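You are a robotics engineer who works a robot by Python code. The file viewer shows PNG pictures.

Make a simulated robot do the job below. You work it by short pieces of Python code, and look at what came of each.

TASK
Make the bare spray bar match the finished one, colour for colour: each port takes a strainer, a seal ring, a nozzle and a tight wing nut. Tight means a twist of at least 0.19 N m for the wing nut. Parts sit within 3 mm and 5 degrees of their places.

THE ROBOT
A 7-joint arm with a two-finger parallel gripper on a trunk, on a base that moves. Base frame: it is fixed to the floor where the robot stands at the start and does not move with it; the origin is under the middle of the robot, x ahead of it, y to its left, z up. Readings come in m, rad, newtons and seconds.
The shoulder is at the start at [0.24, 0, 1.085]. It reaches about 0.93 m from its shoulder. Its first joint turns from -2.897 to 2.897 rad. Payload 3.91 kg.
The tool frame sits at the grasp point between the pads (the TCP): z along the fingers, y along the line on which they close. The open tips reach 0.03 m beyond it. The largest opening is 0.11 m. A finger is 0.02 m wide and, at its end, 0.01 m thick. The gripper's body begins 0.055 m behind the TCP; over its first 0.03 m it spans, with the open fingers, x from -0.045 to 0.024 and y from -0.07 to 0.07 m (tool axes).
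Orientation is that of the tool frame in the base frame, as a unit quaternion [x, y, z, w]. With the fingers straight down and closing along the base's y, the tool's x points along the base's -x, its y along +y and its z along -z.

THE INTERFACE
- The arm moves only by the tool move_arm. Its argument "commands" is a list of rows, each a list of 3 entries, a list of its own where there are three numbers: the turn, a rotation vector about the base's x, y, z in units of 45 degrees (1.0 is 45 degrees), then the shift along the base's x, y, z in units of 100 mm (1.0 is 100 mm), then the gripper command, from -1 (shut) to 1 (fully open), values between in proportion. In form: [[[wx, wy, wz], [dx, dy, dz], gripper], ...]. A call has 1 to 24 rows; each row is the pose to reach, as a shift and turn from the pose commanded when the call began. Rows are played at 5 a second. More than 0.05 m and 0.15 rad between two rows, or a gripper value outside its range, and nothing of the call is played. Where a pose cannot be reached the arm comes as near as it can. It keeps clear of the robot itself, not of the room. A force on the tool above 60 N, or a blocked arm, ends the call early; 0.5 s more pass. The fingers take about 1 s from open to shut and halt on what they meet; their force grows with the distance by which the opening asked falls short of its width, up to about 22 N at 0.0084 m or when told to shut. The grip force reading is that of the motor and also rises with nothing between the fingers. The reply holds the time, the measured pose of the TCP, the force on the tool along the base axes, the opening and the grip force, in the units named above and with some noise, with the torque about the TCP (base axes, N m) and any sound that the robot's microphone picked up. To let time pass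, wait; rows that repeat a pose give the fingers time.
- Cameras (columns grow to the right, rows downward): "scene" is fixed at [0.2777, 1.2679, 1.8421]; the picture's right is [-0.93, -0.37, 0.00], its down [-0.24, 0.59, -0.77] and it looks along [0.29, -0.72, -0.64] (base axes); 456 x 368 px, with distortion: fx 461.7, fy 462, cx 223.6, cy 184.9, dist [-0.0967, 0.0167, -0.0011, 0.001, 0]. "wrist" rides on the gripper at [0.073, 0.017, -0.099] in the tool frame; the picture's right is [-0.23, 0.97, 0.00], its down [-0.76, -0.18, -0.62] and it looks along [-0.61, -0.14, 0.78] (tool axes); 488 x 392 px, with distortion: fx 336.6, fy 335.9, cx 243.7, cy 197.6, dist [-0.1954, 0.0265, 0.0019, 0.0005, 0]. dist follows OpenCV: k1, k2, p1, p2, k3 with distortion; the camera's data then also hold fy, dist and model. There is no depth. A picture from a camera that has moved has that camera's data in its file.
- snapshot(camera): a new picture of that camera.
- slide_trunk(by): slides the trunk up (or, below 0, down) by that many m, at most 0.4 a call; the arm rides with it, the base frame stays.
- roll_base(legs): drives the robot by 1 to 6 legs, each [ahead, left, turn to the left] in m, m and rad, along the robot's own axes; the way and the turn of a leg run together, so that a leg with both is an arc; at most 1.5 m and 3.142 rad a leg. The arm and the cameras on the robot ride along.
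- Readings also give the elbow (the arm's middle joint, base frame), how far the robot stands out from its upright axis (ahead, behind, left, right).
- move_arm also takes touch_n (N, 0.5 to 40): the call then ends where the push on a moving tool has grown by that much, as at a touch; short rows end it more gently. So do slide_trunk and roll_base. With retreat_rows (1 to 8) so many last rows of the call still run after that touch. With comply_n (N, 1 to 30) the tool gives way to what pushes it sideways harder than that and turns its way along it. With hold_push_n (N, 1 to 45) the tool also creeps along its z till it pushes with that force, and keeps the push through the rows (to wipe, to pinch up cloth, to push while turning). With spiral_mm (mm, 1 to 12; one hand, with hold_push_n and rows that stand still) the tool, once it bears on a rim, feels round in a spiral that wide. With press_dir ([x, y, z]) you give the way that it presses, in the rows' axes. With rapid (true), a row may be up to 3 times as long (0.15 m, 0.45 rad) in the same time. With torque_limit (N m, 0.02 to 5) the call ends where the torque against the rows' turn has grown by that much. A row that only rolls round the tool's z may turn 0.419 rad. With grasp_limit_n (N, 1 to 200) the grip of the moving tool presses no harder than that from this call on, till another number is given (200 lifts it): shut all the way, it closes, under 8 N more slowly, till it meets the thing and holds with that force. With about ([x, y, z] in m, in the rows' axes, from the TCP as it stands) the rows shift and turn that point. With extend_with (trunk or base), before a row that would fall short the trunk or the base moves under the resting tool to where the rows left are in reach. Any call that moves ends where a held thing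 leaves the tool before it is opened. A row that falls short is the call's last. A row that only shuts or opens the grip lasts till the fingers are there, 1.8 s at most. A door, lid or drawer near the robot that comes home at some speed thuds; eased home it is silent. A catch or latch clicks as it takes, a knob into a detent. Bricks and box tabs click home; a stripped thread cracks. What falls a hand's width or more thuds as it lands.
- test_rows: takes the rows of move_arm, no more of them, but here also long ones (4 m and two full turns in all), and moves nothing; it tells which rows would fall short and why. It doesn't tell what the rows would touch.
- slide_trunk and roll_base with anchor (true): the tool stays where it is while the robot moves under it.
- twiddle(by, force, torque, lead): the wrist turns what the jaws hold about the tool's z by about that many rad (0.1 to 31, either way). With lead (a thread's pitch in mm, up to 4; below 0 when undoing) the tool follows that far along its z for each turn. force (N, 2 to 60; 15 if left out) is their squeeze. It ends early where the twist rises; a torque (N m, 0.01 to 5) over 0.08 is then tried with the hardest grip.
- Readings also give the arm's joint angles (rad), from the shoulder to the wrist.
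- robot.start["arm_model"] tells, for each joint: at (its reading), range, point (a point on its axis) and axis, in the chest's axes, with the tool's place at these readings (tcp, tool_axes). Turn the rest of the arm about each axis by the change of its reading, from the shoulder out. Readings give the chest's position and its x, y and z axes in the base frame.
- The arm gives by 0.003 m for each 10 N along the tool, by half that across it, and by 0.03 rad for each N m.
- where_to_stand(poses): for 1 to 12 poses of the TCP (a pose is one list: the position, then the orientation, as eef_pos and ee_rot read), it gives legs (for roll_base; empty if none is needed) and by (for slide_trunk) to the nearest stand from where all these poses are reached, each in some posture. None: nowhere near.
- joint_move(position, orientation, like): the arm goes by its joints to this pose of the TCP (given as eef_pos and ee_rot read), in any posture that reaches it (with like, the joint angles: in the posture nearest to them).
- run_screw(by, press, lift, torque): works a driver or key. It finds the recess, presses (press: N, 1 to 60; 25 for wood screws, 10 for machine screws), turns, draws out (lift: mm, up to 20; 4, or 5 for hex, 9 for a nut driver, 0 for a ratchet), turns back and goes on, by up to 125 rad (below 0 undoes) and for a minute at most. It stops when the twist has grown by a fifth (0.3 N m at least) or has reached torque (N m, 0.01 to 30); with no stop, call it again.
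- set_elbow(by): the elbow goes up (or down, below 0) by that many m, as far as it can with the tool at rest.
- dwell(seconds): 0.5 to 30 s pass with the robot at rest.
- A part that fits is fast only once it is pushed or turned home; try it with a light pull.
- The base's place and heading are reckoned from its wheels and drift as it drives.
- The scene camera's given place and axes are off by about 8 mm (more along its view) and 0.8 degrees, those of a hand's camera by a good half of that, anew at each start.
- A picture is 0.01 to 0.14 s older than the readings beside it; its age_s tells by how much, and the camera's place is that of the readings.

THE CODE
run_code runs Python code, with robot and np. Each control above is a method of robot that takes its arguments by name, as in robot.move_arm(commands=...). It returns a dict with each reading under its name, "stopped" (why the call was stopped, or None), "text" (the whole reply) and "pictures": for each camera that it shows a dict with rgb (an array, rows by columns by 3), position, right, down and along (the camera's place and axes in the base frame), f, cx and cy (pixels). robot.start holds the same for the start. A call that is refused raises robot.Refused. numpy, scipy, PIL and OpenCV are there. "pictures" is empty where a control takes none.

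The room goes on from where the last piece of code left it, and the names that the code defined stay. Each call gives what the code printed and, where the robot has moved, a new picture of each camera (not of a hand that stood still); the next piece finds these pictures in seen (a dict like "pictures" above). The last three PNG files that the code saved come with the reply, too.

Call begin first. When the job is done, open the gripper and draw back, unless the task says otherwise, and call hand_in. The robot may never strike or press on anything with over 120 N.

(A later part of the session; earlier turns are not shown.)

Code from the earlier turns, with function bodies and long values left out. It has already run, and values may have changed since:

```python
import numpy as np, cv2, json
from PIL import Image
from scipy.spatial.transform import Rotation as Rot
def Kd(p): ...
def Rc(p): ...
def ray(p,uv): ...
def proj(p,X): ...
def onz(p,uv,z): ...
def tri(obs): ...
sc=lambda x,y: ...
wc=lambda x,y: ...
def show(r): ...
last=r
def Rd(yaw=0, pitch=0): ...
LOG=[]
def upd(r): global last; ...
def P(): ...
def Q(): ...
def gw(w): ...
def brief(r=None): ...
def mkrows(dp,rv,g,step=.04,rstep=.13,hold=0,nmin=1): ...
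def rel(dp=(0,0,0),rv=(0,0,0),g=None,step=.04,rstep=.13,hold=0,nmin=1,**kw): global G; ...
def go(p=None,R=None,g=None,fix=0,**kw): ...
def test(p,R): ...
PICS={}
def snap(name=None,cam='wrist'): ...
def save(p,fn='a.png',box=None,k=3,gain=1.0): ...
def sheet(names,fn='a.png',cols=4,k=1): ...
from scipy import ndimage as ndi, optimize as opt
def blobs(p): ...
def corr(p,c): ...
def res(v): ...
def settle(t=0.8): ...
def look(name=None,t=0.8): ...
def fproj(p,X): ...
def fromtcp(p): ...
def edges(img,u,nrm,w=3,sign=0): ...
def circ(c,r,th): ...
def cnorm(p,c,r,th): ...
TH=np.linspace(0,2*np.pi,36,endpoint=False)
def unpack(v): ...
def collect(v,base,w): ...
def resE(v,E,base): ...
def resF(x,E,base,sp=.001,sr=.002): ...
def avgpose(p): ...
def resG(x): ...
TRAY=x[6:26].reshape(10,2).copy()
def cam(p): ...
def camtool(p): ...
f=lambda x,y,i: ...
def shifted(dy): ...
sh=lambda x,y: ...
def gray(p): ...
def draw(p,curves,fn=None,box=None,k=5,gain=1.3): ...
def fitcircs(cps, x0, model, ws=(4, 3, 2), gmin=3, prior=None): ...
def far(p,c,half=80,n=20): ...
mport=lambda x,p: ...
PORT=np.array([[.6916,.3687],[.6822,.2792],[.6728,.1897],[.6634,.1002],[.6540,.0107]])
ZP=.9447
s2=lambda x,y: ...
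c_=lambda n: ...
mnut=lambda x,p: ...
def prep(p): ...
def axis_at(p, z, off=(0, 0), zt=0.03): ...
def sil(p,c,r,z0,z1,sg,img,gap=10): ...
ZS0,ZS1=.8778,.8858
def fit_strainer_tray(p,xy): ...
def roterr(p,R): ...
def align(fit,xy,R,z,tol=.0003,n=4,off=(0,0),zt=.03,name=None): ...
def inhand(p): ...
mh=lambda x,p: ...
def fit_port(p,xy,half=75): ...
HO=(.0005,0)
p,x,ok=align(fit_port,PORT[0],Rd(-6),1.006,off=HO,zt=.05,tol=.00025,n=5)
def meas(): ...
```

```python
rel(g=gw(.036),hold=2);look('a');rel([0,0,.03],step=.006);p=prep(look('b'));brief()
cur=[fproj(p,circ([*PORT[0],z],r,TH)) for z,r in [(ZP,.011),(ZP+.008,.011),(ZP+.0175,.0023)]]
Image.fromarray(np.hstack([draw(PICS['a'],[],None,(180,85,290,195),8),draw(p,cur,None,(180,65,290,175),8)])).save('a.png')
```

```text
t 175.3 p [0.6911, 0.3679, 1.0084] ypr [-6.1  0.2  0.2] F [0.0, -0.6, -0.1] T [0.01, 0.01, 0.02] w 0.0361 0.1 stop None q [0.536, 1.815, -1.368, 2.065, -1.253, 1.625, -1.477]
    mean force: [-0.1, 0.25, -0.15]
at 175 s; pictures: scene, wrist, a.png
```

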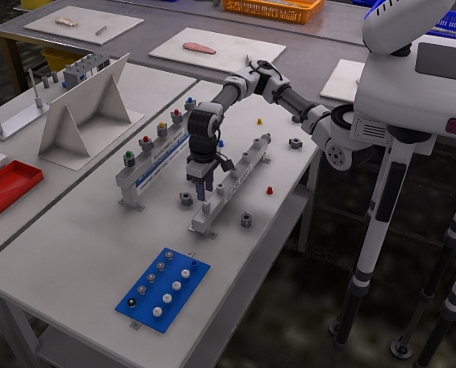

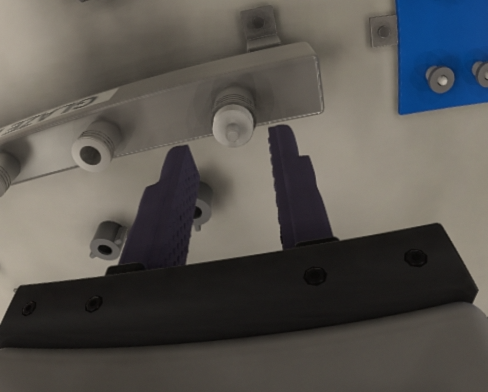

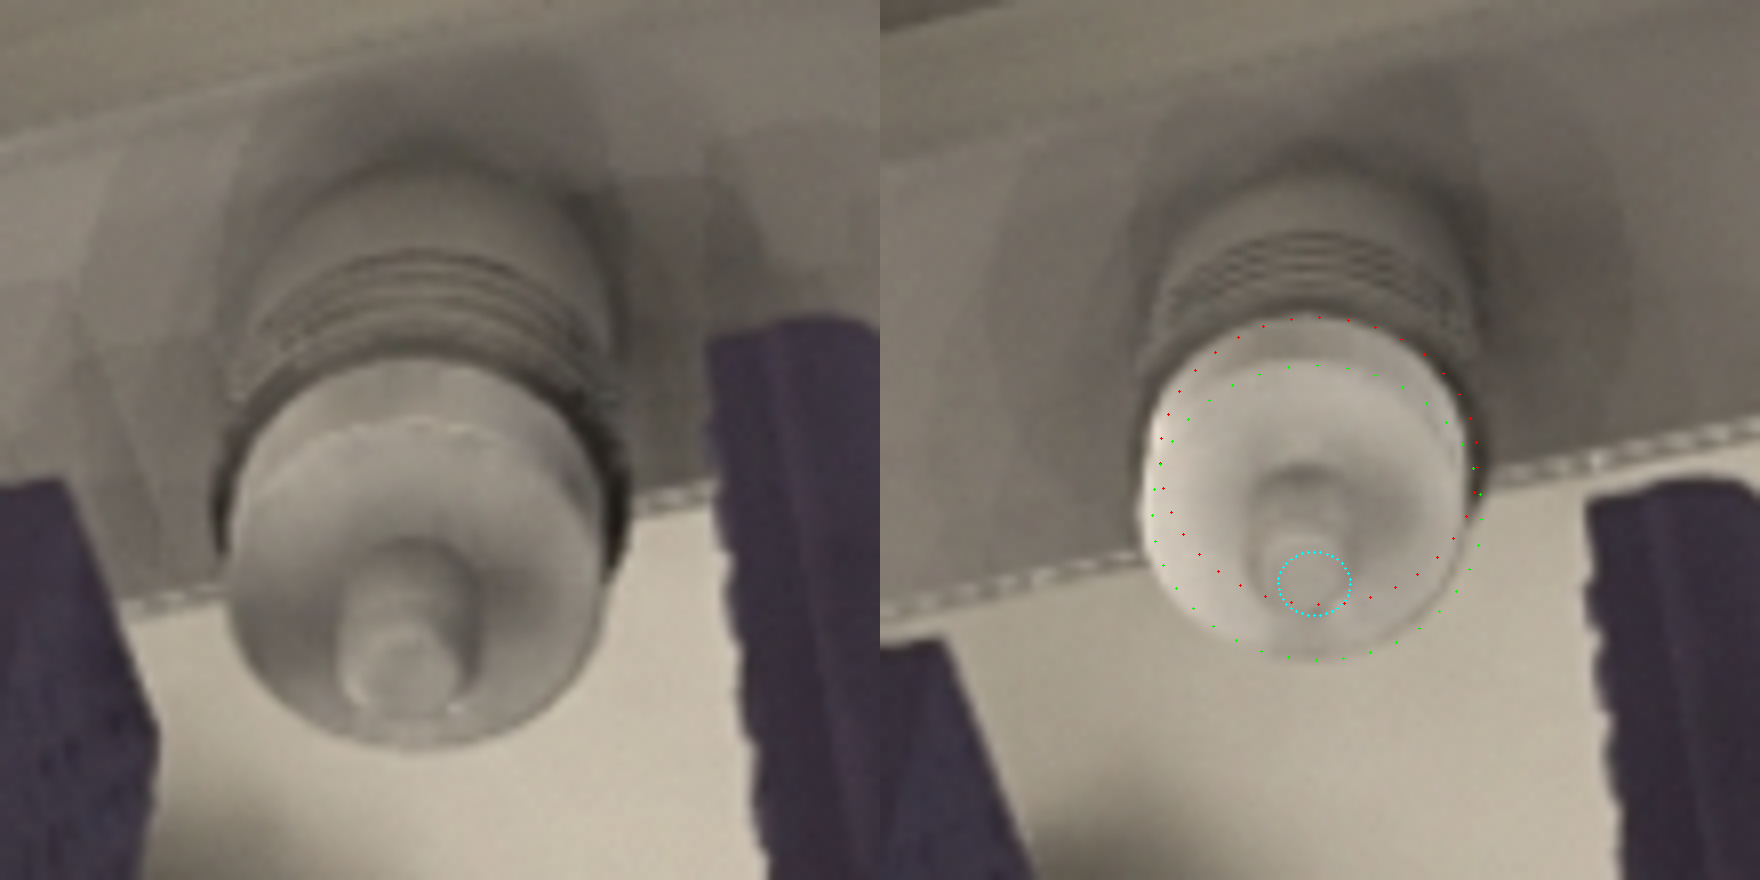

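```python
class Fail(Exception): pass
def align(fit,xy,R,z,tol=.0005,n=6,off=(0,0),zt=.03,name=None,verbose=True):
    best=None
    for i in range(n):
        p=prep(look(name,.6));x,m,k=fit(p,xy);xy=x[:2]
        if m>.35 or k<12: PICS['bad']=p;raise Fail('bad fit %s %.2f %d'%(x,m,k))
        rv=roterr(p,R);tilt=np.linalg.norm(rv[:2])>.008 or abs(rv[2])>.02
        dn=np.r_[xy,0]-(p['T']+p['R'].apply([off[0],off[1],zt]));dn[2]=z-p['T'][2]
        d=np.r_[xy,0]-(p['T']+R.apply([off[0],off[1],zt]));d[2]=dn[2]
        if verbose: print('  obj',x,'fit %.2f/%d'%(m,k),'d',np.round(dn*1000,2),'rot',np.round(np.degrees(rv),2))
        e=np.linalg.norm(dn[:2])
        if e<tol*(1+.1*i) and not tilt and abs(dn[2])<.0035: return p,x,dn
        if i==n-1: break
        if tilt: rel(d,rv*(.7 if np.linalg.norm(rv)<.015 else 1))
        else:
            s_=dn.copy()
            if e<.0012: s_[:2]*=.8
            if abs(s_[2])<.002: s_[2]=.0025 if s_[2]>0 else -.0025
            rel(s_)
    if e<2*tol: return p,x,dn
    raise Fail('no alignment')
YAW=-6
def travel(xy,z,R=None,zs=1.035,g=None):
    R=R or Rd(YAW);settle(.5)
    if P()[2]<zs-.005: go([*P()[:2],zs],step=.03)
    go([*xy,max(zs,z)],R,g=g,hold=1);settle(.5);go([*xy,z],R,step=.03)
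def pick_strainer(j):
    travel(TRAY[j],.94,g=gw(.036))
    p,x,dn=align(fit_strainer_tray,TRAY[j],Rd(YAW),.932)
    r=rel([dn[0]*.5,dn[1]*.5,.9092-p['T'][2]],step=.005,touch_n=4)
    if r['stopped']: brief();raise Fail('touch')
    p=prep(look('open',.5));x,m,k=fit_strainer_tray(p,x);it=p['R'].inv().apply([*x,ZS0]-p['T']);print(' in tool',it)
    rel(g=-1,hold=3,grasp_limit_n=12);rel([0,0,.045],step=.005)
    p=prep(look('up',.5));x,m,k=fitcircs([inhand(p)],[0,0,-it[2]],mh,prior=lambda x:np.array([(x[2]+it[2])*1000]));print(' held',x,m,k,last['width'])
    if not .019<last['width']<.023: raise Fail('width')
    return np.array([-x[0],x[1],-x[2]])
def put_strainer(i,H):
    travel(PORT[i],1.015)
    p,x,dn=align(fit_port,PORT[i],Rd(YAW),1.003,off=H[:2],zt=.05,tol=.00045)
    r=rel([dn[0]*.5,dn[1]*.5,(ZP+H[2]-.002)-p['T'][2]],step=.002,touch_n=3);look('in');print(' above seat mm',(P()[2]-ZP-H[2])*1000,bool(r['stopped']))
    if P()[2]-ZP-H[2]>.0025: brief();raise Fail('not seated')
    rel(g=gw(.036),hold=2);rel([0,0,.03],step=.006);p=prep(look('done'))
    cur=[fproj(p,circ([*PORT[i],z],r,TH)) for z,r in [(ZP,.011),(ZP+.008,.011)]]
    return np.hstack([draw(PICS['in'],[],None,(180,85,290,195),5),draw(p,cur,None,(180,65,290,175),5)])
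H=pick_strainer(1);Image.fromarray(put_strainer(1,H)).save('a.png')
```

```text
!! go: None [-0.0022 -0.0016  0.0024]
  obj [0.6626 0.5773] fit 0.09/40 d [ 0.88  1.16 -8.37] rot [ 0.02 -0.    0.11]
  obj [0.6629 0.5775] fit 0.07/40 d [-0.22 -0.36 -0.25] rot [ 0.01 -0.01  0.1 ]
 in tool [ 0.0002 -0.0003  0.0311]
 held [-0.0001 -0.     -0.0313] 0.07307494908228268 41 0.0209
  obj [0.6824 0.2796] fit 0.07/30 d [ -0.3   -0.08 -13.21] rot [ 0.05 -0.08  0.05]
  obj [0.6819 0.2788] fit 0.09/29 d [-0.4  -0.06  0.4 ] rot [ 0.07 -0.04  0.06]
 above seat mm 0.9757346227375687 True
at 203 s; pictures: scene, wrist, a.png
```

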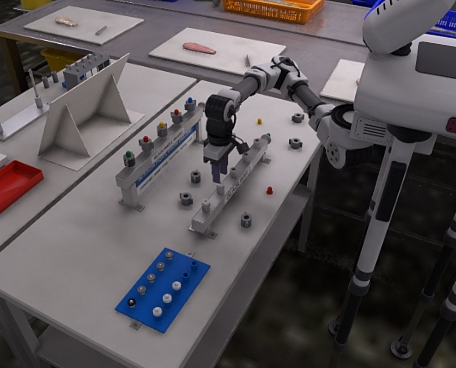

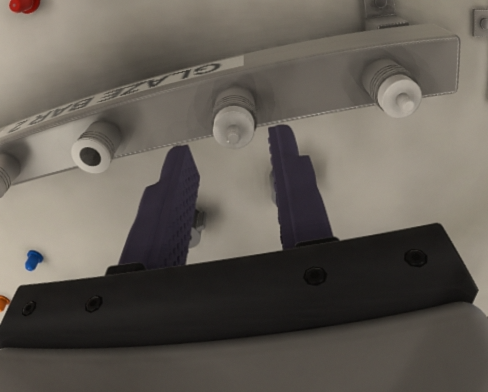

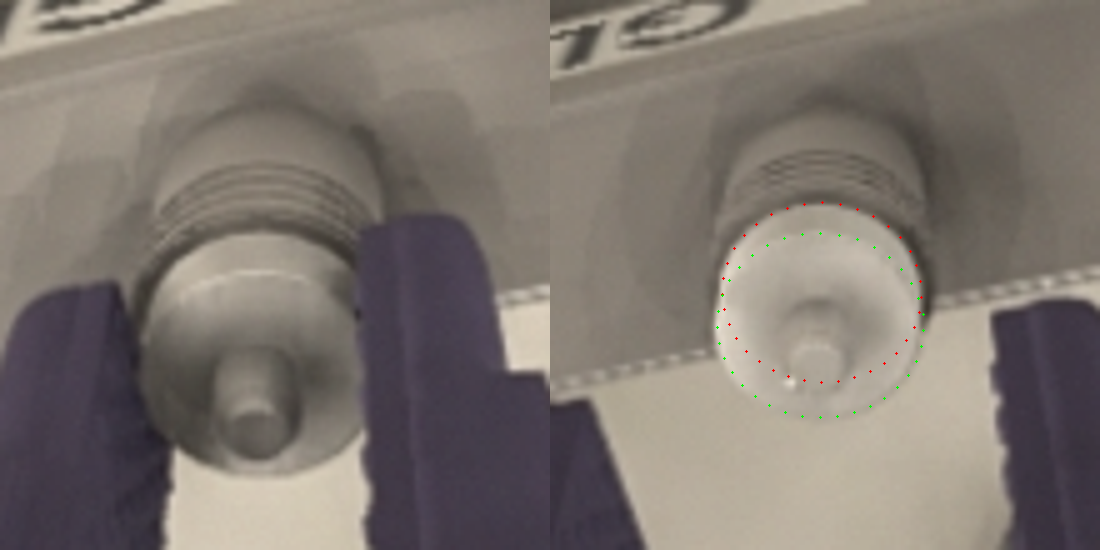

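```python
ims=[]
try:
    for j in (2,3,4):
        print('strainer',j);H=pick_strainer(j);ims.append(put_strainer(j,H))
finally:
    if ims: Image.fromarray(np.vstack(ims)).save('a.png')
```

```text
strainer 2
  obj [0.6664 0.6227] fit 0.07/40 d [-1.45 -0.07 -6.56] rot [ 0.06 -0.03 -0.03]
  obj [0.6665 0.6224] fit 0.07/40 d [-0.17 -0.61 -0.02] rot [ 0.04 -0.    0.05]
  obj [0.6684 0.6235] fit 0.05/40 d [ 0.09 -0.33  2.01] rot [0.07 0.03 0.09]
 in tool [0.0003 0.0005 0.0311]
 held [-0.0002  0.     -0.0314] 0.10544161438017816 40 0.0211
  obj [0.6725 0.1888] fit 0.07/30 d [  0.01  -0.42 -12.34] rot [-0.18  0.09  0.01]
  obj [0.6721 0.1899] fit 0.10/30 d [-0.23 -0.02  0.52] rot [-0.14  0.1   0.02]
 above seat mm 1.426110488449671 True
strainer 3
!! go: None [-0.0021  0.0021  0.0008]
  obj [0.6724 0.667 ] fit 0.05/40 d [-2.11  1.81 -7.6 ] rot [0.03 0.02 0.14]
  obj [0.6718 0.6676] fit 0.08/40 d [ 0.74 -0.52  0.07] rot [0.06 0.03 0.13]
  obj [0.671 0.668] fit 0.07/40 d [-0.31 -0.55 -1.87] rot [0.   0.   0.17]
  obj [0.6715 0.6675] fit 0.06/40 d [-0.37 -0.46  0.44] rot [-0.01  0.    0.16]
 in tool [ 0.0007 -0.0001  0.0312]
 held [-0.0005 -0.     -0.0316] 0.05628626581402396 40 0.021
!! go: None [ 0.0009  0.0032 -0.0016]
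  obj [0.6631 0.1003] fit 0.08/30 d [ -0.84  -0.39 -13.03] rot [ 0.02  0.   -0.45]
  obj [0.6639 0.1005] fit 0.07/30 d [ 0.02  0.15 -0.12] rot [ 0.02  0.04 -0.41]
 above seat mm 1.7100928989641635 True
strainer 4
  obj [0.6762 0.7122] fit 0.06/40 d [-0.79 -0.49 -6.97] rot [-0.27  0.02  0.09]
  obj [0.6766 0.7117] fit 0.05/40 d [-0.19 -0.15  0.41] rot [-0.25  0.03  0.13]
 in tool [ 0.0004 -0.0001  0.0315]
 held [-0.0002  0.0001 -0.0319] 0.10627473058837675 40 0.0205
  obj [0.6538 0.0102] fit 0.11/30 d [  0.53   0.74 -12.76] rot [0.05 0.23 0.09]
  obj [0.6533 0.0101] fit 0.09/28 d [-0.07 -0.64 -0.12] rot [0.08 0.15 0.08]
  obj [0.6543 0.0107] fit 0.13/27 d [-0.5  -0.12  3.63] rot [0.06 0.23 0.09]
  obj [0.6538 0.0098] fit 0.13/30 d [ 0.72  0.24 -0.29] rot [0.08 0.17 0.04]
  obj [0.6541 0.0099] fit 0.11/30 d [-0.08 -0.19  1.51] rot [0.04 0.22 0.06]
 above seat mm 6.124107578797368 True
t 294.9 p [0.6539, 0.0106, 0.9827] ypr [-6.1  0.3 -0.1] F [0.2, -0.2, 0.3] T [0.04, 0.0, -0.01] w 0.0205 10.9 stop None q [1.6, 1.707, -1.337, 2.292, -1.311, 1.658, -2.321]
    mean force: [-0.54, 0.38, -0.39]
Traceback (most recent call last):
  File "code31", line 5, in <module>
    print('strainer',j);H=pick_strainer(j);ims.append(put_strainer(j,H))
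                                                      ~~~~~~~~~~~~^^^^^
  File "code30", line 42, in put_strainer
    if P()[2]-ZP-H[2]>.0025: brief();raise Fail('not seated')
                                     ^^^^^^^^^^^^^^^^^^^^^^^^
Fail: not seated
at 295 s; pictures: scene, wrist, a.png
```

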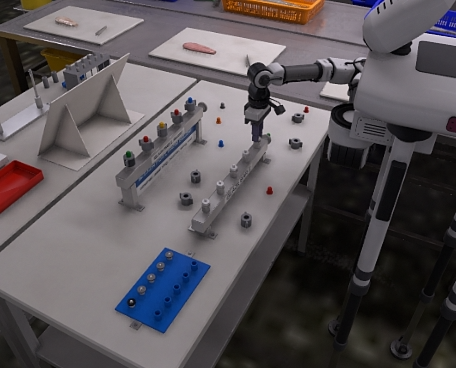

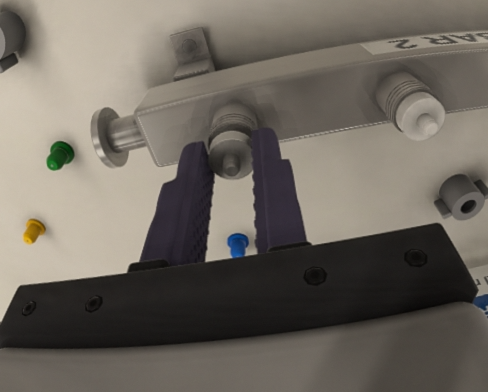

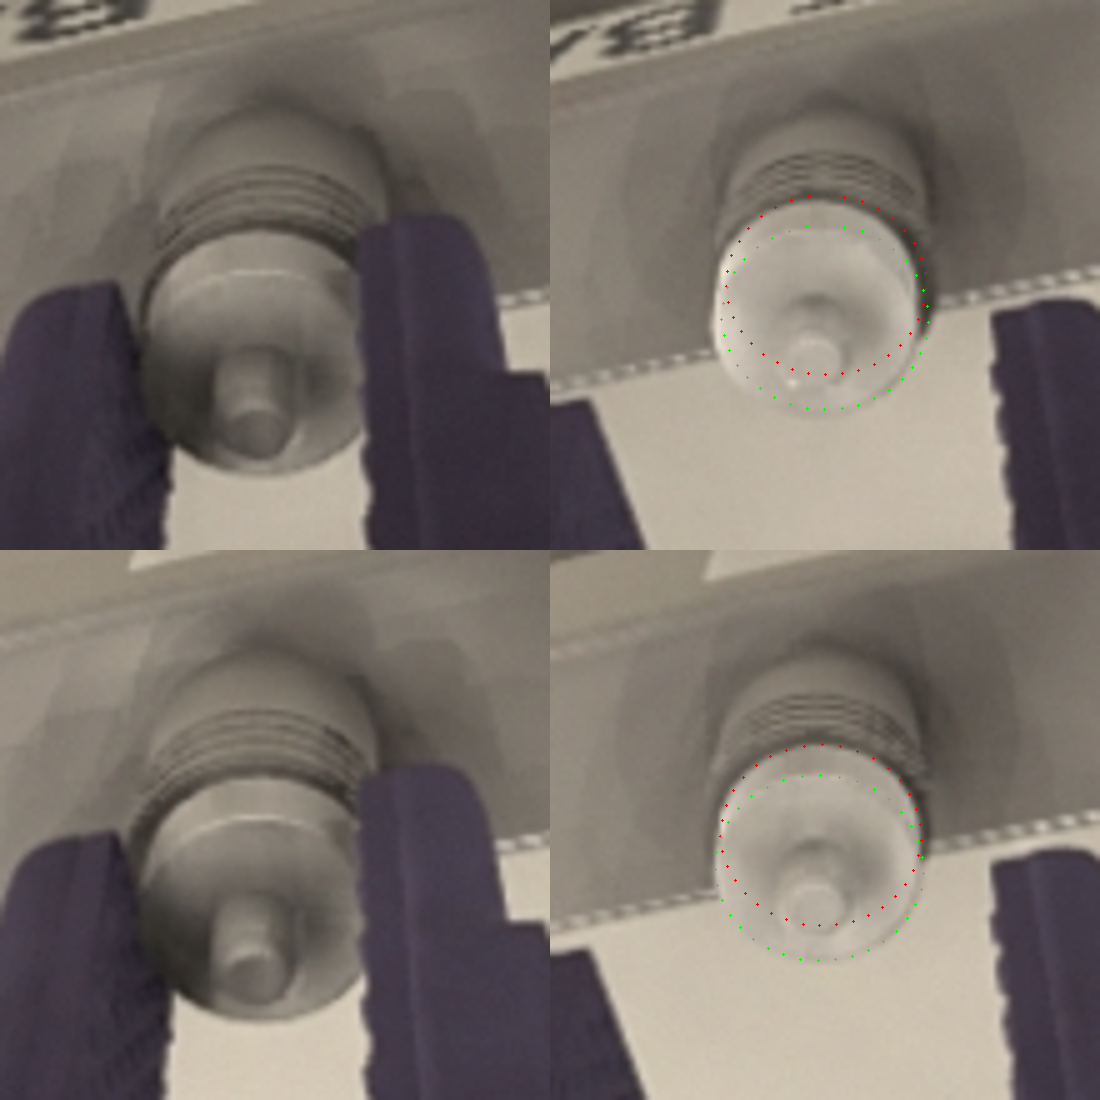

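```python
print([l['text'] for l in LOG[-2:-1]])
r=rel([0,0,-.008],step=.0015,touch_n=4);brief();look('in');brief();print((P()[2]-ZP-H[2])*1000)
if P()[2]-ZP-H[2]<.0025:
    rel(g=gw(.036),hold=2);rel([0,0,.03],step=.006);p=prep(look('done'))
    cur=[fproj(p,circ([*PORT[4],z],r,TH)) for z,r in [(ZP,.011),(ZP+.008,.011)]]
    Image.fromarray(np.hstack([draw(PICS['in'],[],None,(180,85,290,195),5),draw(p,cur,None,(180,65,290,175),5)])).save('a.png')
```

```text
["time_s: 294.1\neef_pos: [0.6539, 0.0105, 0.9826]\nee_rot: [0.053, 0.999, -0.001, -0.003]\ncontact_force: [-0.4, 0.5, 0.2]\ntorque: [0.04, -0.05, -0.01]\nwidth: 0.0205\nfinger_force: 10.8\njoint angles: [1.6, 1.707, -1.337, 2.292, -1.311, 1.658, -2.321]\nelbow: [0.3583, -0.1987, 1.1502]\njoints allow a turn about the tool's z of: [2.094, -0.698]\ntrunk travel left (down, up): [-0.606, 0.076]\nrobot x, y, heading: [0.098, 0.1588, -0.003]\nstands out: [0.608, 0.34, 0.34, 0.428]\nchest position: [0.2398, 0.1572, 1.0908]\nchest axes: [[1.0, -0.0032, 0.0], [0.0032, 1.0, 0.0], [0.0, 0.0, 1.0]]\nstopped in row 12: the force on the tool changed by as much as was asked; the commanded pose now lies on the row's line, as far along as the tool got"]
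t 296.6 p [0.6536, 0.0108, 0.9779] ypr [-6.1  0.3 -0.1] F [-0.4, 0.9, -0.1] T [0.04, 0.01, 0.01] w 0.0205 10.7 stop stopped in row 6: the force on the tool changed by as much as was asked; the commanded pose now lies on the row's line, as far along as the tool got q [1.6, 1.702, -1.347, 2.295, -1.321, 1.653, -2.32]
    joints allow a turn about the tool's z of: [2.094, -0.698] | stopped in row 6: the force on the tool changed by as much as was asked; the commanded pose now lies on the row's line, as far along as the tool got
t 297.4 p [0.6536, 0.0108, 0.9779] ypr [-6.1  0.3 -0.1] F [-0.1, 1.2, -0.2] T [0.0, 0.0, -0.01] w 0.0205 10.9 stop None q [1.6, 1.703, -1.347, 2.295, -1.321, 1.653, -2.32]
    mean force: [-0.07, 0.19, -0.23]
1.3241075787973413
at 300 s; pictures: scene, wrist, a.png
```

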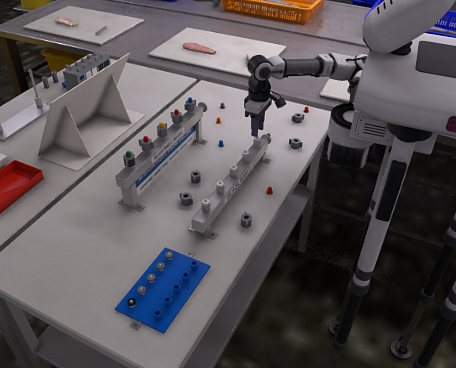

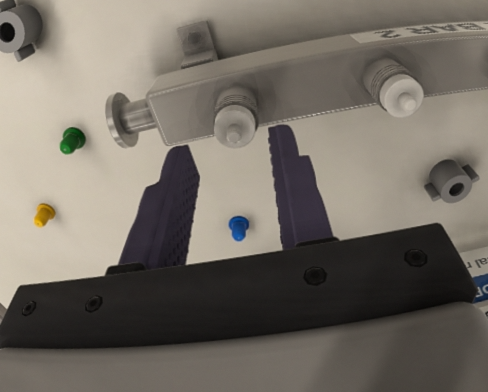

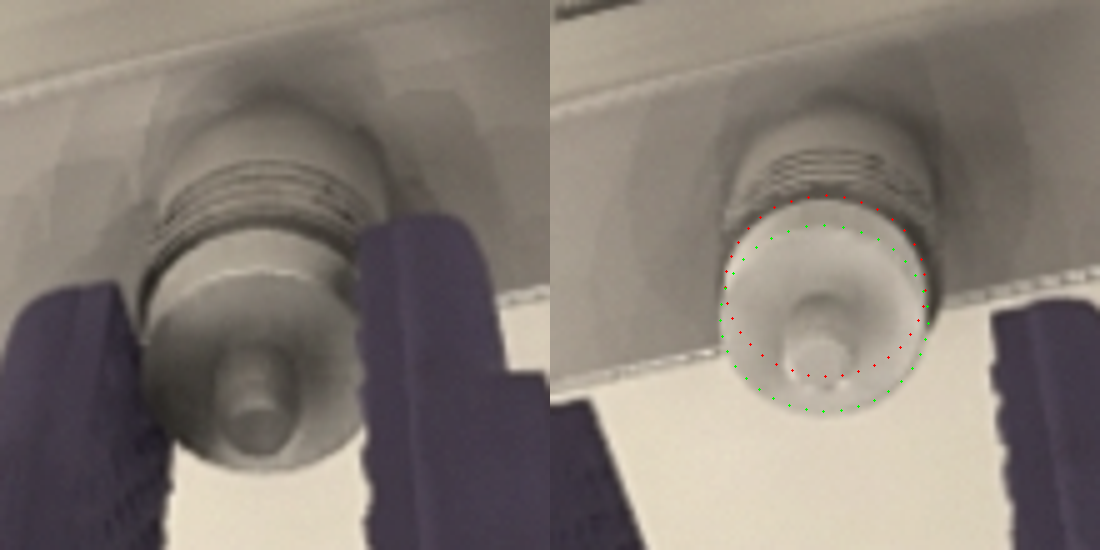

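```python
travel(TRAY[5],.93,g=gw(.036));look('r0')
def prepb(n):
    p=prep(PICS[n]);p['bl']=p['ch'][2]-p['ch'][0];return p
cps=[prepb(n) for n in ['cal3','cal2','cal7','cal5','cal6','cal10','r0']]
def mr(x,p):
    return [([x[0],x[1],x[3]],x[4],far(p,x,70,20),-1,p['ch'][0]),([x[0],x[1],x[3]],x[5],far(p,x,25,6)+np.pi/2,1,p['ch'][0]),([x[0],x[1],x[3]],x[5],far(p,x,25,6)-np.pi/2,1,p['ch'][0]),([x[0],x[1],x[3]],x[4],far(p,x,70,20)+np.pi,-1,p['ch'][0])]
ims=[]
for p in cps[:1]+cps[-1:]:
    j=7 if p is cps[0] else 5
    x,m,k=fitcircs([p],[*TRAY[j],.868,.8715,.011,.0045],mr,prior=lambda x:np.array([(x[3]-.8715)*1e4,(x[2]-.868)*1e4]));print(x,m,k)
    u=fproj(p,[*TRAY[j],.87])[0].astype(int)
    ims.append(draw(p,[fproj(p,circ([x[0],x[1],z],r,TH)) for z,r in [(.8715,.011),(.8685,.011),(.8715,x[5])]],None,(u[0]-30,u[1]-30,u[0]+30,u[1]+30),14,1.8))
Image.fromarray(np.hstack(ims)).save('a.png')
```

```text
[0.7463 0.6141 0.868  0.8715 0.0108 0.005 ] 0.06573745324530732 43
[0.7376 0.5251 0.868  0.8715 0.0111 0.0048] 0.10855142023739005 53
at 307 s; pictures: scene, wrist, a.png
```

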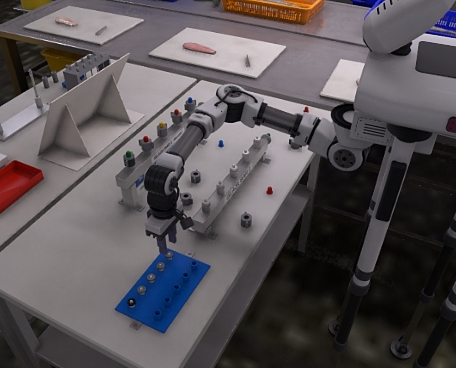

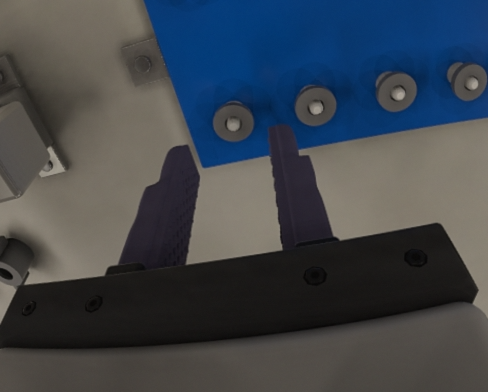

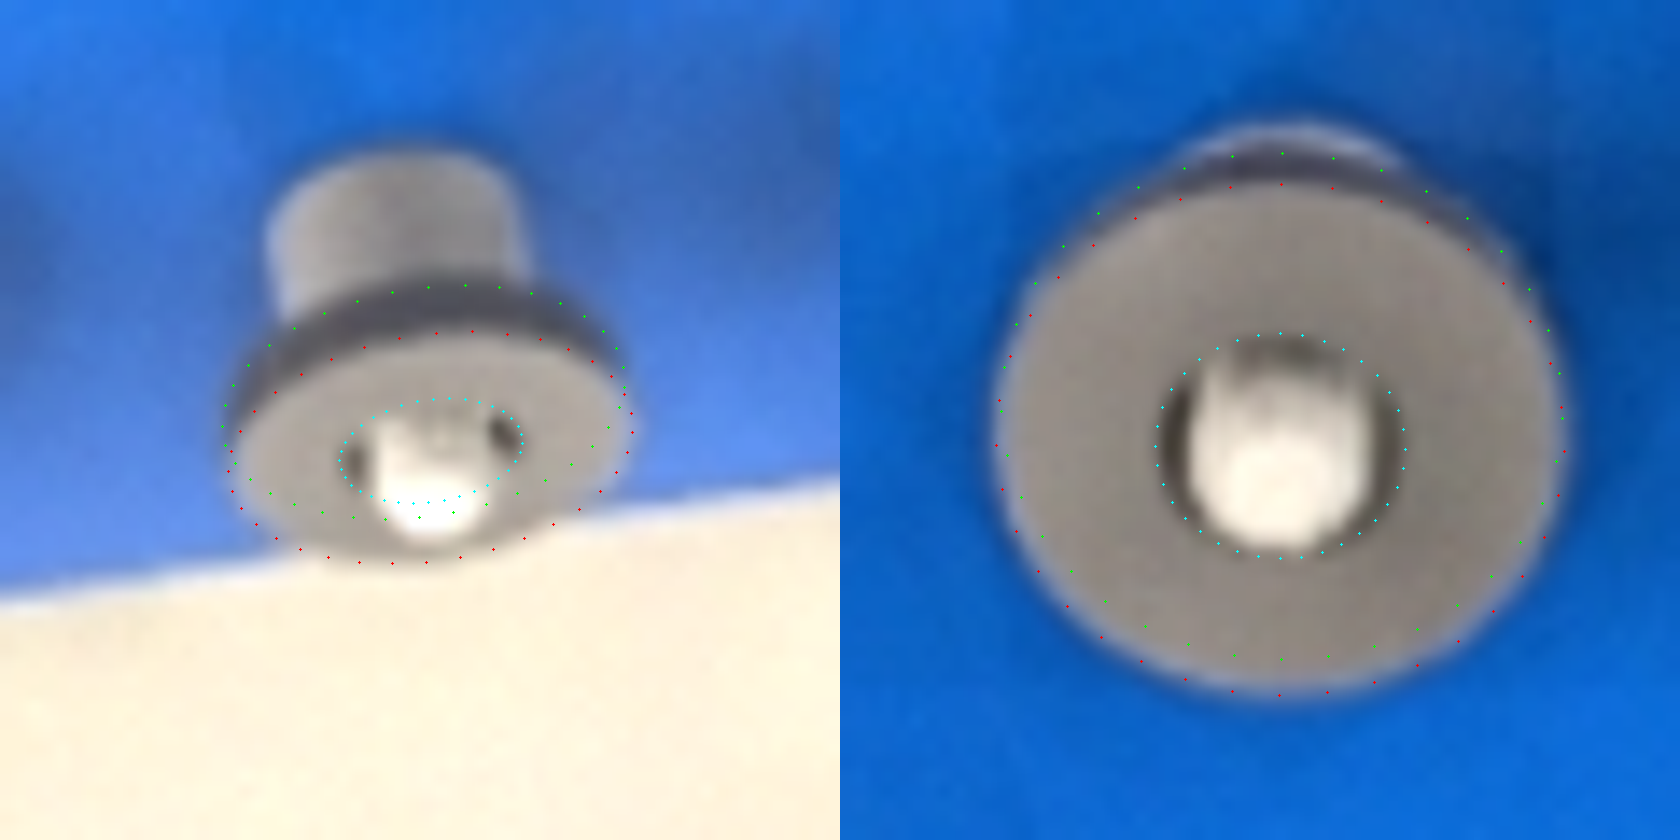

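```python
ZR0,ZR1=.8677,.8715
def ringmodel(x,p,z1,black,half=70):
    if black: return [([x[0],x[1],z1],.011,far(p,x,half,20),1,p['ch'][2]),([x[0],x[1],z1-.0038],.011,np.r_[far(p,x,12,6)+np.pi-.9,far(p,x,12,6)+np.pi+.9],1,p['ch'][2])]
    return [([x[0],x[1],z1],.011,far(p,x,half,20),-1,p['ch'][0]),([x[0],x[1],z1],.011,far(p,x,half,20)+np.pi,-1,p['ch'][0])]
def pick_ring(j):
    black=j==9
    fit=lambda p,xy:fitcircs([p],xy,lambda x,p:ringmodel(x,p,ZR1,black),ws=(5,3,2),gmin=5)
    if np.linalg.norm(P()[:2]-TRAY[j])>.01: travel(TRAY[j],.925,g=gw(.036))
    p,x,dn=align(fit,TRAY[j],Rd(YAW),.916)
    r=rel([dn[0]*.5,dn[1]*.5,.8962-p['T'][2]],step=.005,touch_n=4)
    if r['stopped']: brief();raise Fail('touch')
    p=prep(look('open',.5));x,m,k=fit(p,x);it=p['R'].inv().apply([*x,ZR1]-p['T']);print(' in tool',it)
    rel(g=-1,hold=3,grasp_limit_n=10);look('shut',.5);rel([0,0,.025],step=.004)
    p=prep(look('up',.5));h=inhand(p)
    x,m,k=fitcircs([h],[-it[0],0,-it[2]],lambda x,p:ringmodel(x,p,x[2],black,50),prior=lambda x:np.array([(x[2]+it[2])*1000]),gmin=3);print(' held',x,m,k,last['width'])
    im=np.hstack([draw(PICS['open'],[],None,(180,105,290,215),5,1.8),draw(PICS['shut'],[],None,(180,105,290,215),5,1.8),draw(h,[fproj(h,circ(x,.011,TH)),fproj(h,circ(x,.0048,TH))],None,(180,105,290,215),5,1.8)])
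    Image.fromarray(im).save('a.png')
    if not .018<last['width']<.023: raise Fail('width')
    return np.array([-x[0],x[1],-x[2]+.0038])
H=pick_ring(5);print(H)
```

```text
obj [0.7376 0.5251] fit 0.16/39 d [ -0.95   0.23 -15.22] rot [-0.08 -0.02  0.09]
  obj [0.7369 0.5247] fit 0.12/34 d [-0.04 -0.22  0.43] rot [-0.02 -0.05  0.09]
 in tool [0.     0.0005 0.0266]
 held [-0.0007 -0.0006 -0.0265] 0.51808578387762 15 0.0213
[ 0.0007 -0.0006  0.0303]
at 316 s; pictures: scene, wrist, a.png
```

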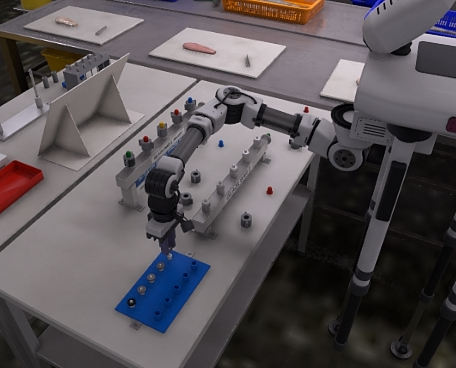

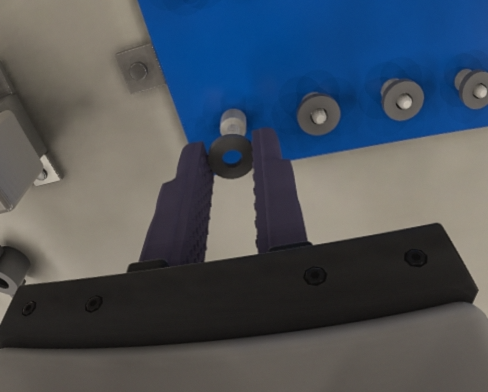

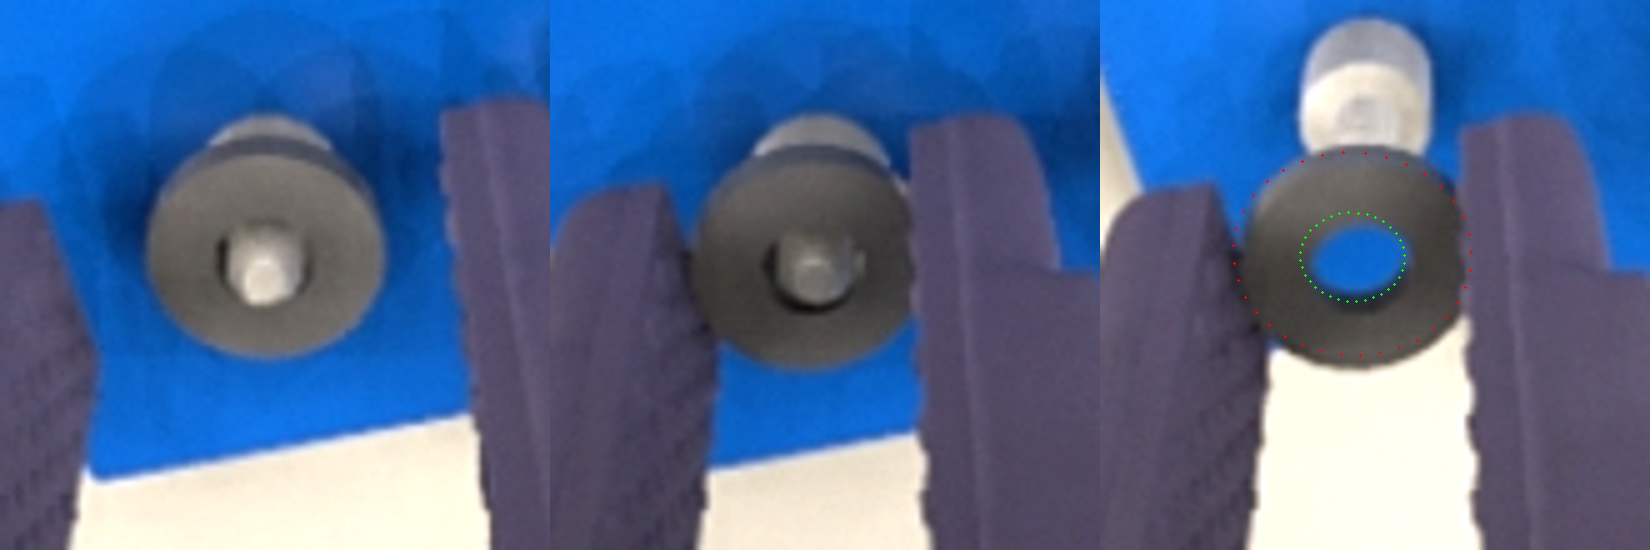

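```python
go([.76,.45,.97],Rd(YAW));p=prep(look('held'));h=inhand(p)
def tilted(h,c,a,b=0):
    # view of a part turned by a about y and b about x at c: move the camera the other way
    q=dict(h);Rm=Rot.from_rotvec([b,a,0]).inv();q['position']=Rm.apply(h['position']-c);q['right'],q['down'],q['along']=(Rm.as_matrix()@Rc(h)).T;return q
def fit_pose(h,x0,curves,prior,ws=(5,3,2,2),gmin=3):
    # x=[cx,cy,cz,tilt_y,...]; curves(x,q)-> (z,r,angles,sign,img) in the part's frame
    x=np.array(x0,float)
    for w in ws:
        q=tilted(h,x[:3],x[3]);E=[]
        for z,r,th,sg,img in curves(x,q):
            u,n=cnorm(q,[0,0,z],r,th);e,g=edges(img,u,n,w,sg);ok=g>gmin;E.append((th[ok],e[ok],n[ok]))
        def rs(x):
            q=tilted(h,x[:3],x[3])
            return np.concatenate([((fproj(q,circ([0,0,z],r,th))-e)*n).sum(1) for (z,r,_,_,_),(th,e,n) in zip(curves(x,q),E) if len(th)]+[prior(x)])
        o=opt.least_squares(rs,x,loss='cauchy',f_scale=.4,x_scale=[.001,.001,.001,.05]+[.001]*(len(x)-4),max_nfev=30);x=o.x
    q=tilted(h,x[:3],x[3])
    return x,np.median(abs(o.fun)),len(o.fun),[fproj(q,circ([0,0,z],r,th)) for z,r,th,_,_ in curves(x,q)]
O=[0,0]
ringc=lambda x,q:[(.0019,.011,far(q,O,50),1,q['g']),(-.0019,.011,far(q,O,50)+np.pi,1,q['g']),(.0019,x[4],far(q,O,60)+np.pi,-1,q['g']),(-.0019,x[4],far(q,O,60),-1,q['g'])]
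x,m,k,cur=fit_pose(h,[0,0,-.028,0,.0047],ringc,lambda x:np.array([x[1]*2000,(x[2]+.028)*300]));print(x,np.degrees(x[3]),m,k)
draw(h,cur,'a.png',(195,120,270,195),12,1.5);
```

```text
[-0.0018  0.0003 -0.024   0.053   0.0051] 3.0378951299939687 0.37374805723161364 81
at 318 s; pictures: scene, wrist, a.png
```

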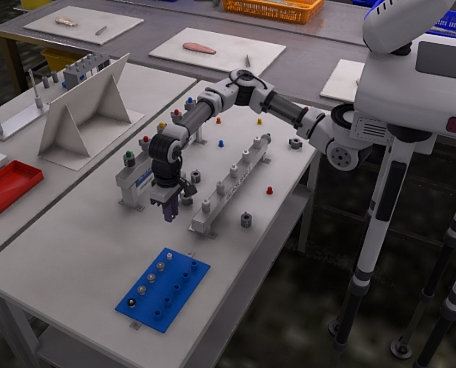

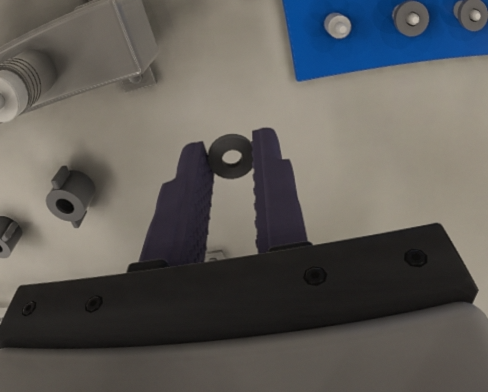

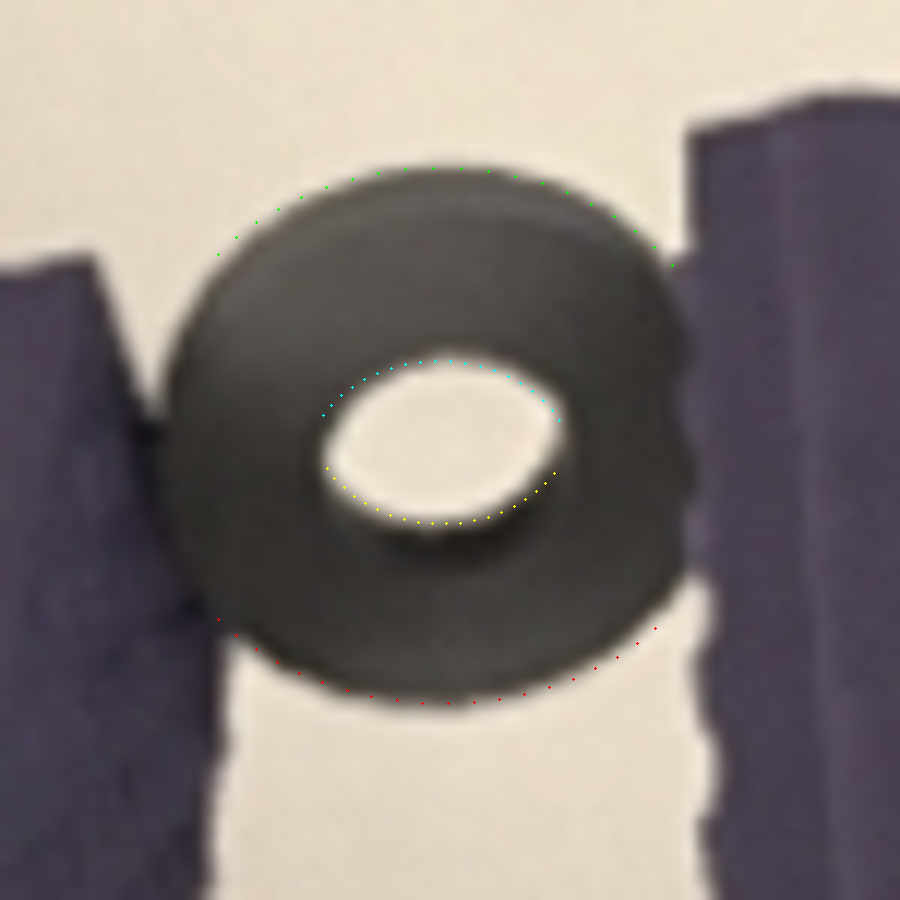

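```python
ringc=lambda x,q:[(.0019,x[5],far(q,O,50),1,q['g']),(-.0019,x[5],far(q,O,50)+np.pi,1,q['g']),(.0019,x[4],far(q,O,60)+np.pi,-1,q['g']),(-.0019,x[4],far(q,O,60),-1,q['g'])]
def ring_inhand(p,z0=.0278):
    h=inhand(p);x,m,k,cur=fit_pose(h,[0,0,-z0,0,.005,.0108],ringc,lambda x:np.array([(x[2]+z0)*1e4]));print(' ring in hand',x,'tilt',np.degrees(x[3]),m,k)
    return np.array([-x[0],x[1],-x[2]+.0019]),draw(h,cur,None,(195,120,270,195),7,1.5),x
H,im,_=ring_inhand(p)
def fit_flange(p,xy):
    return fitcircs([p],xy,lambda x,p:[([x[0],x[1],ZP],.011,far(p,x,85,30)+np.pi,-1,p['g'])],ws=(4,3,2),gmin=3)
travel(PORT[0],1.0)
p,x,dn=align(fit_flange,PORT[0],Rd(YAW),.998,off=H[:2],zt=H[2],tol=.0005,name='al')
Image.fromarray(np.hstack([im,draw(p,[fproj(p,circ([*x,ZP],.011,TH)),fproj(p,circ([*x,ZP+.0175],.0023,TH))],None,(180,85,285,190),5)])).save('a.png')
```

```text
ring in hand [ 0.0005 -0.0003 -0.0278  0.0742  0.0052  0.0115] tilt 4.248484227897135 0.32165950280317646 80
  obj [0.6914 0.3682] fit 0.05/30 d [-0.13 -0.67 -3.12] rot [-0.03 -0.    0.11]
  obj [0.6922 0.3692] fit 0.07/30 d [-0.04 -0.73 -0.37] rot [-0.05  0.01  0.13]
  obj [0.6921 0.3678] fit 0.07/30 d [-0.17 -0.73  2.3 ] rot [-0.01 -0.02  0.13]
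  obj [0.692  0.3687] fit 0.06/30 d [-0.48  0.17 -0.04] rot [-0.01 -0.07  0.1 ]
at 326 s; pictures: scene, wrist, a.png
```

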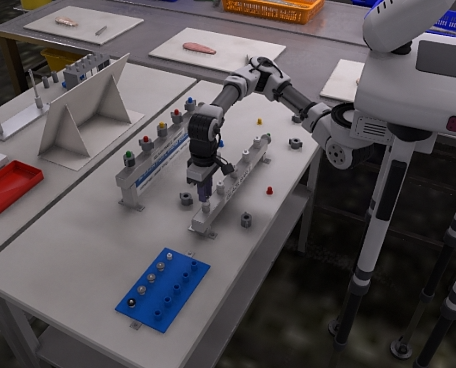

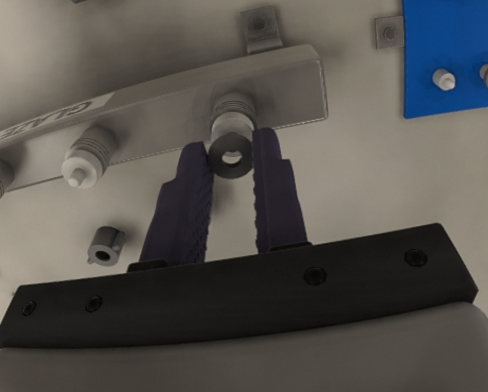

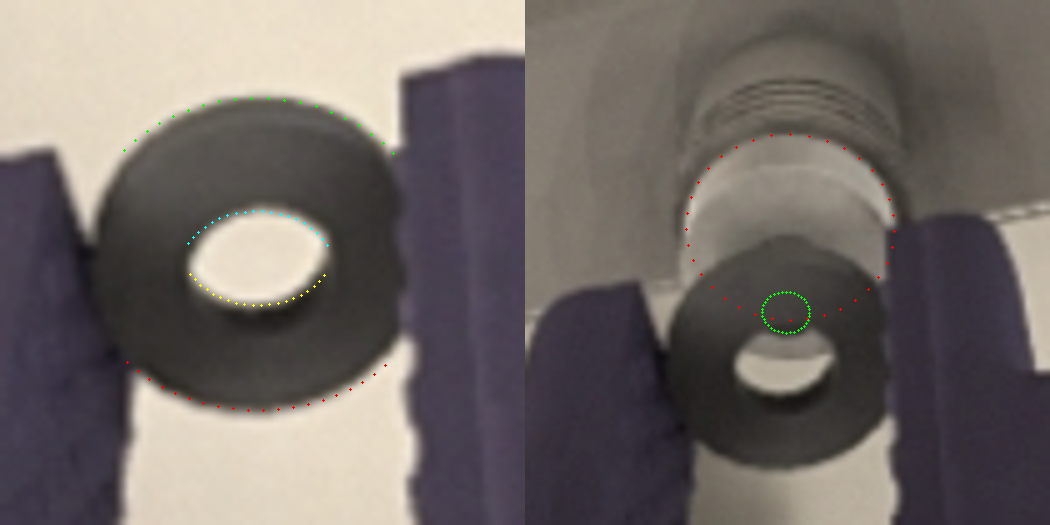

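```python
r=rel([dn[0]*.5,dn[1]*.5,.988-p['T'][2]],step=.002,touch_n=3);brief();look('m')
if not r['stopped']:
    r=rel([0,0,-.008],step=.0015,touch_n=3);brief()
look('in');brief()
Image.fromarray(np.hstack([draw(PICS[n],[],None,(180,95,285,200),8,1.6) for n in ('m','in')])).save('a.png')
```

```text
t 327.1 p [0.6915, 0.3682, 0.9871] ypr [-6.1  0.   0.1] F [0.2, 0.0, -0.5] T [0.0, 0.01, 0.0] w 0.0213 8.4 stop None q [0.539, 1.824, -1.438, 2.089, -1.285, 1.559, -1.473]
    joints allow a turn about the tool's z of: [4.538, -1.571]
t 329.6 p [0.6913, 0.3691, 0.9837] ypr [-6.1  0.   0.1] F [0.1, 0.2, 0.8] T [-0.01, 0.0, 0.0] w 0.0213 8.3 stop stopped in row 6: the force on the tool changed by as much as was asked; the commanded pose now lies on the row's line, as far along as the tool got q [0.539, 1.819, -1.445, 2.093, -1.293, 1.553, -1.471]
    joints allow a turn about the tool's z of: [4.538, -1.571] | stopped in row 6: the force on the tool changed by as much as was asked; the commanded pose now lies on the row's line, as far along as the tool got
t 330.4 p [0.6914, 0.3691, 0.9837] ypr [-6.1  0.   0.1] F [-0.4, -1.2, 0.4] T [0.02, 0.05, 0.01] w 0.0213 8.2 stop None q [0.539, 1.819, -1.445, 2.093, -1.293, 1.553, -1.471]
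    mean force: [0.07, -0.03, 0.14]
at 330 s; pictures: scene, wrist, a.png
```

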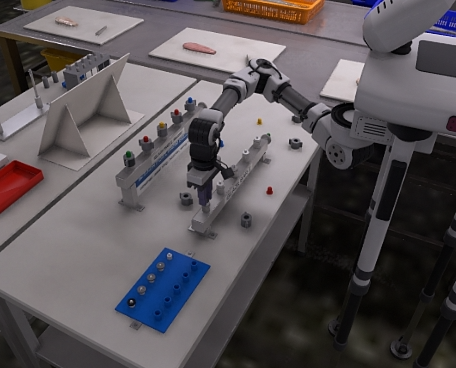

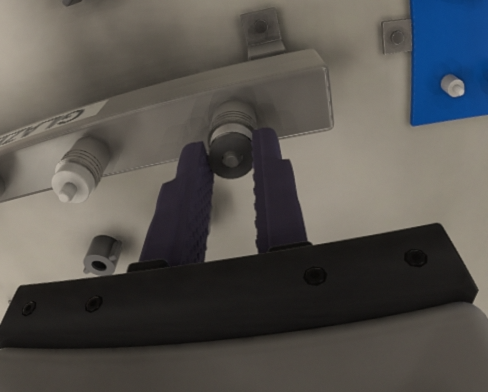

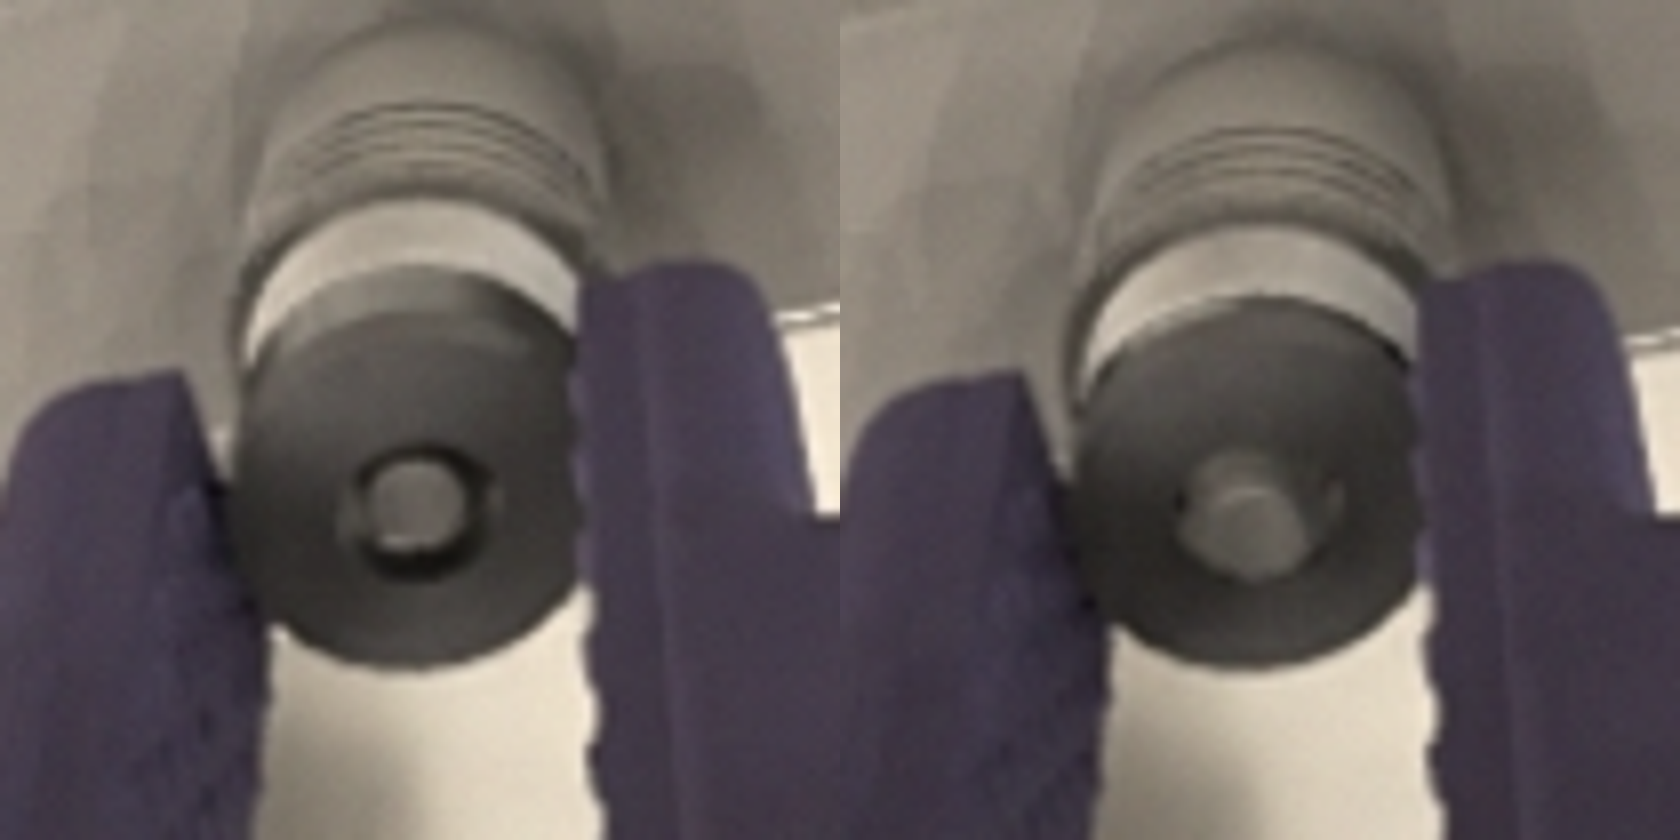

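```python
rel(g=gw(.036),hold=2);look('a');rel([0,0,.025],step=.006);p=prep(look('b'));brief()
x,m,k=fit_flange(p,PORT[0])
cur=[fproj(p,circ([*x,z],r,TH)) for z,r in [(ZP,.011),(ZP+.0118,.011)]]
Image.fromarray(np.hstack([draw(PICS['a'],[],None,(180,85,290,195),8,1.6),draw(p,cur,None,(180,70,290,180),8)])).save('a.png')
```

```text
t 334.5 p [0.692, 0.367, 1.0082] ypr [-6.1  0.   0.1] F [-0.6, 0.0, -0.6] T [0.01, 0.01, 0.03] w 0.0362 0.1 stop None q [0.541, 1.847, -1.396, 2.073, -1.246, 1.587, -1.48]
    mean force: [-0.36, 0.42, -0.11]
at 334 s; pictures: scene, wrist, a.png
```

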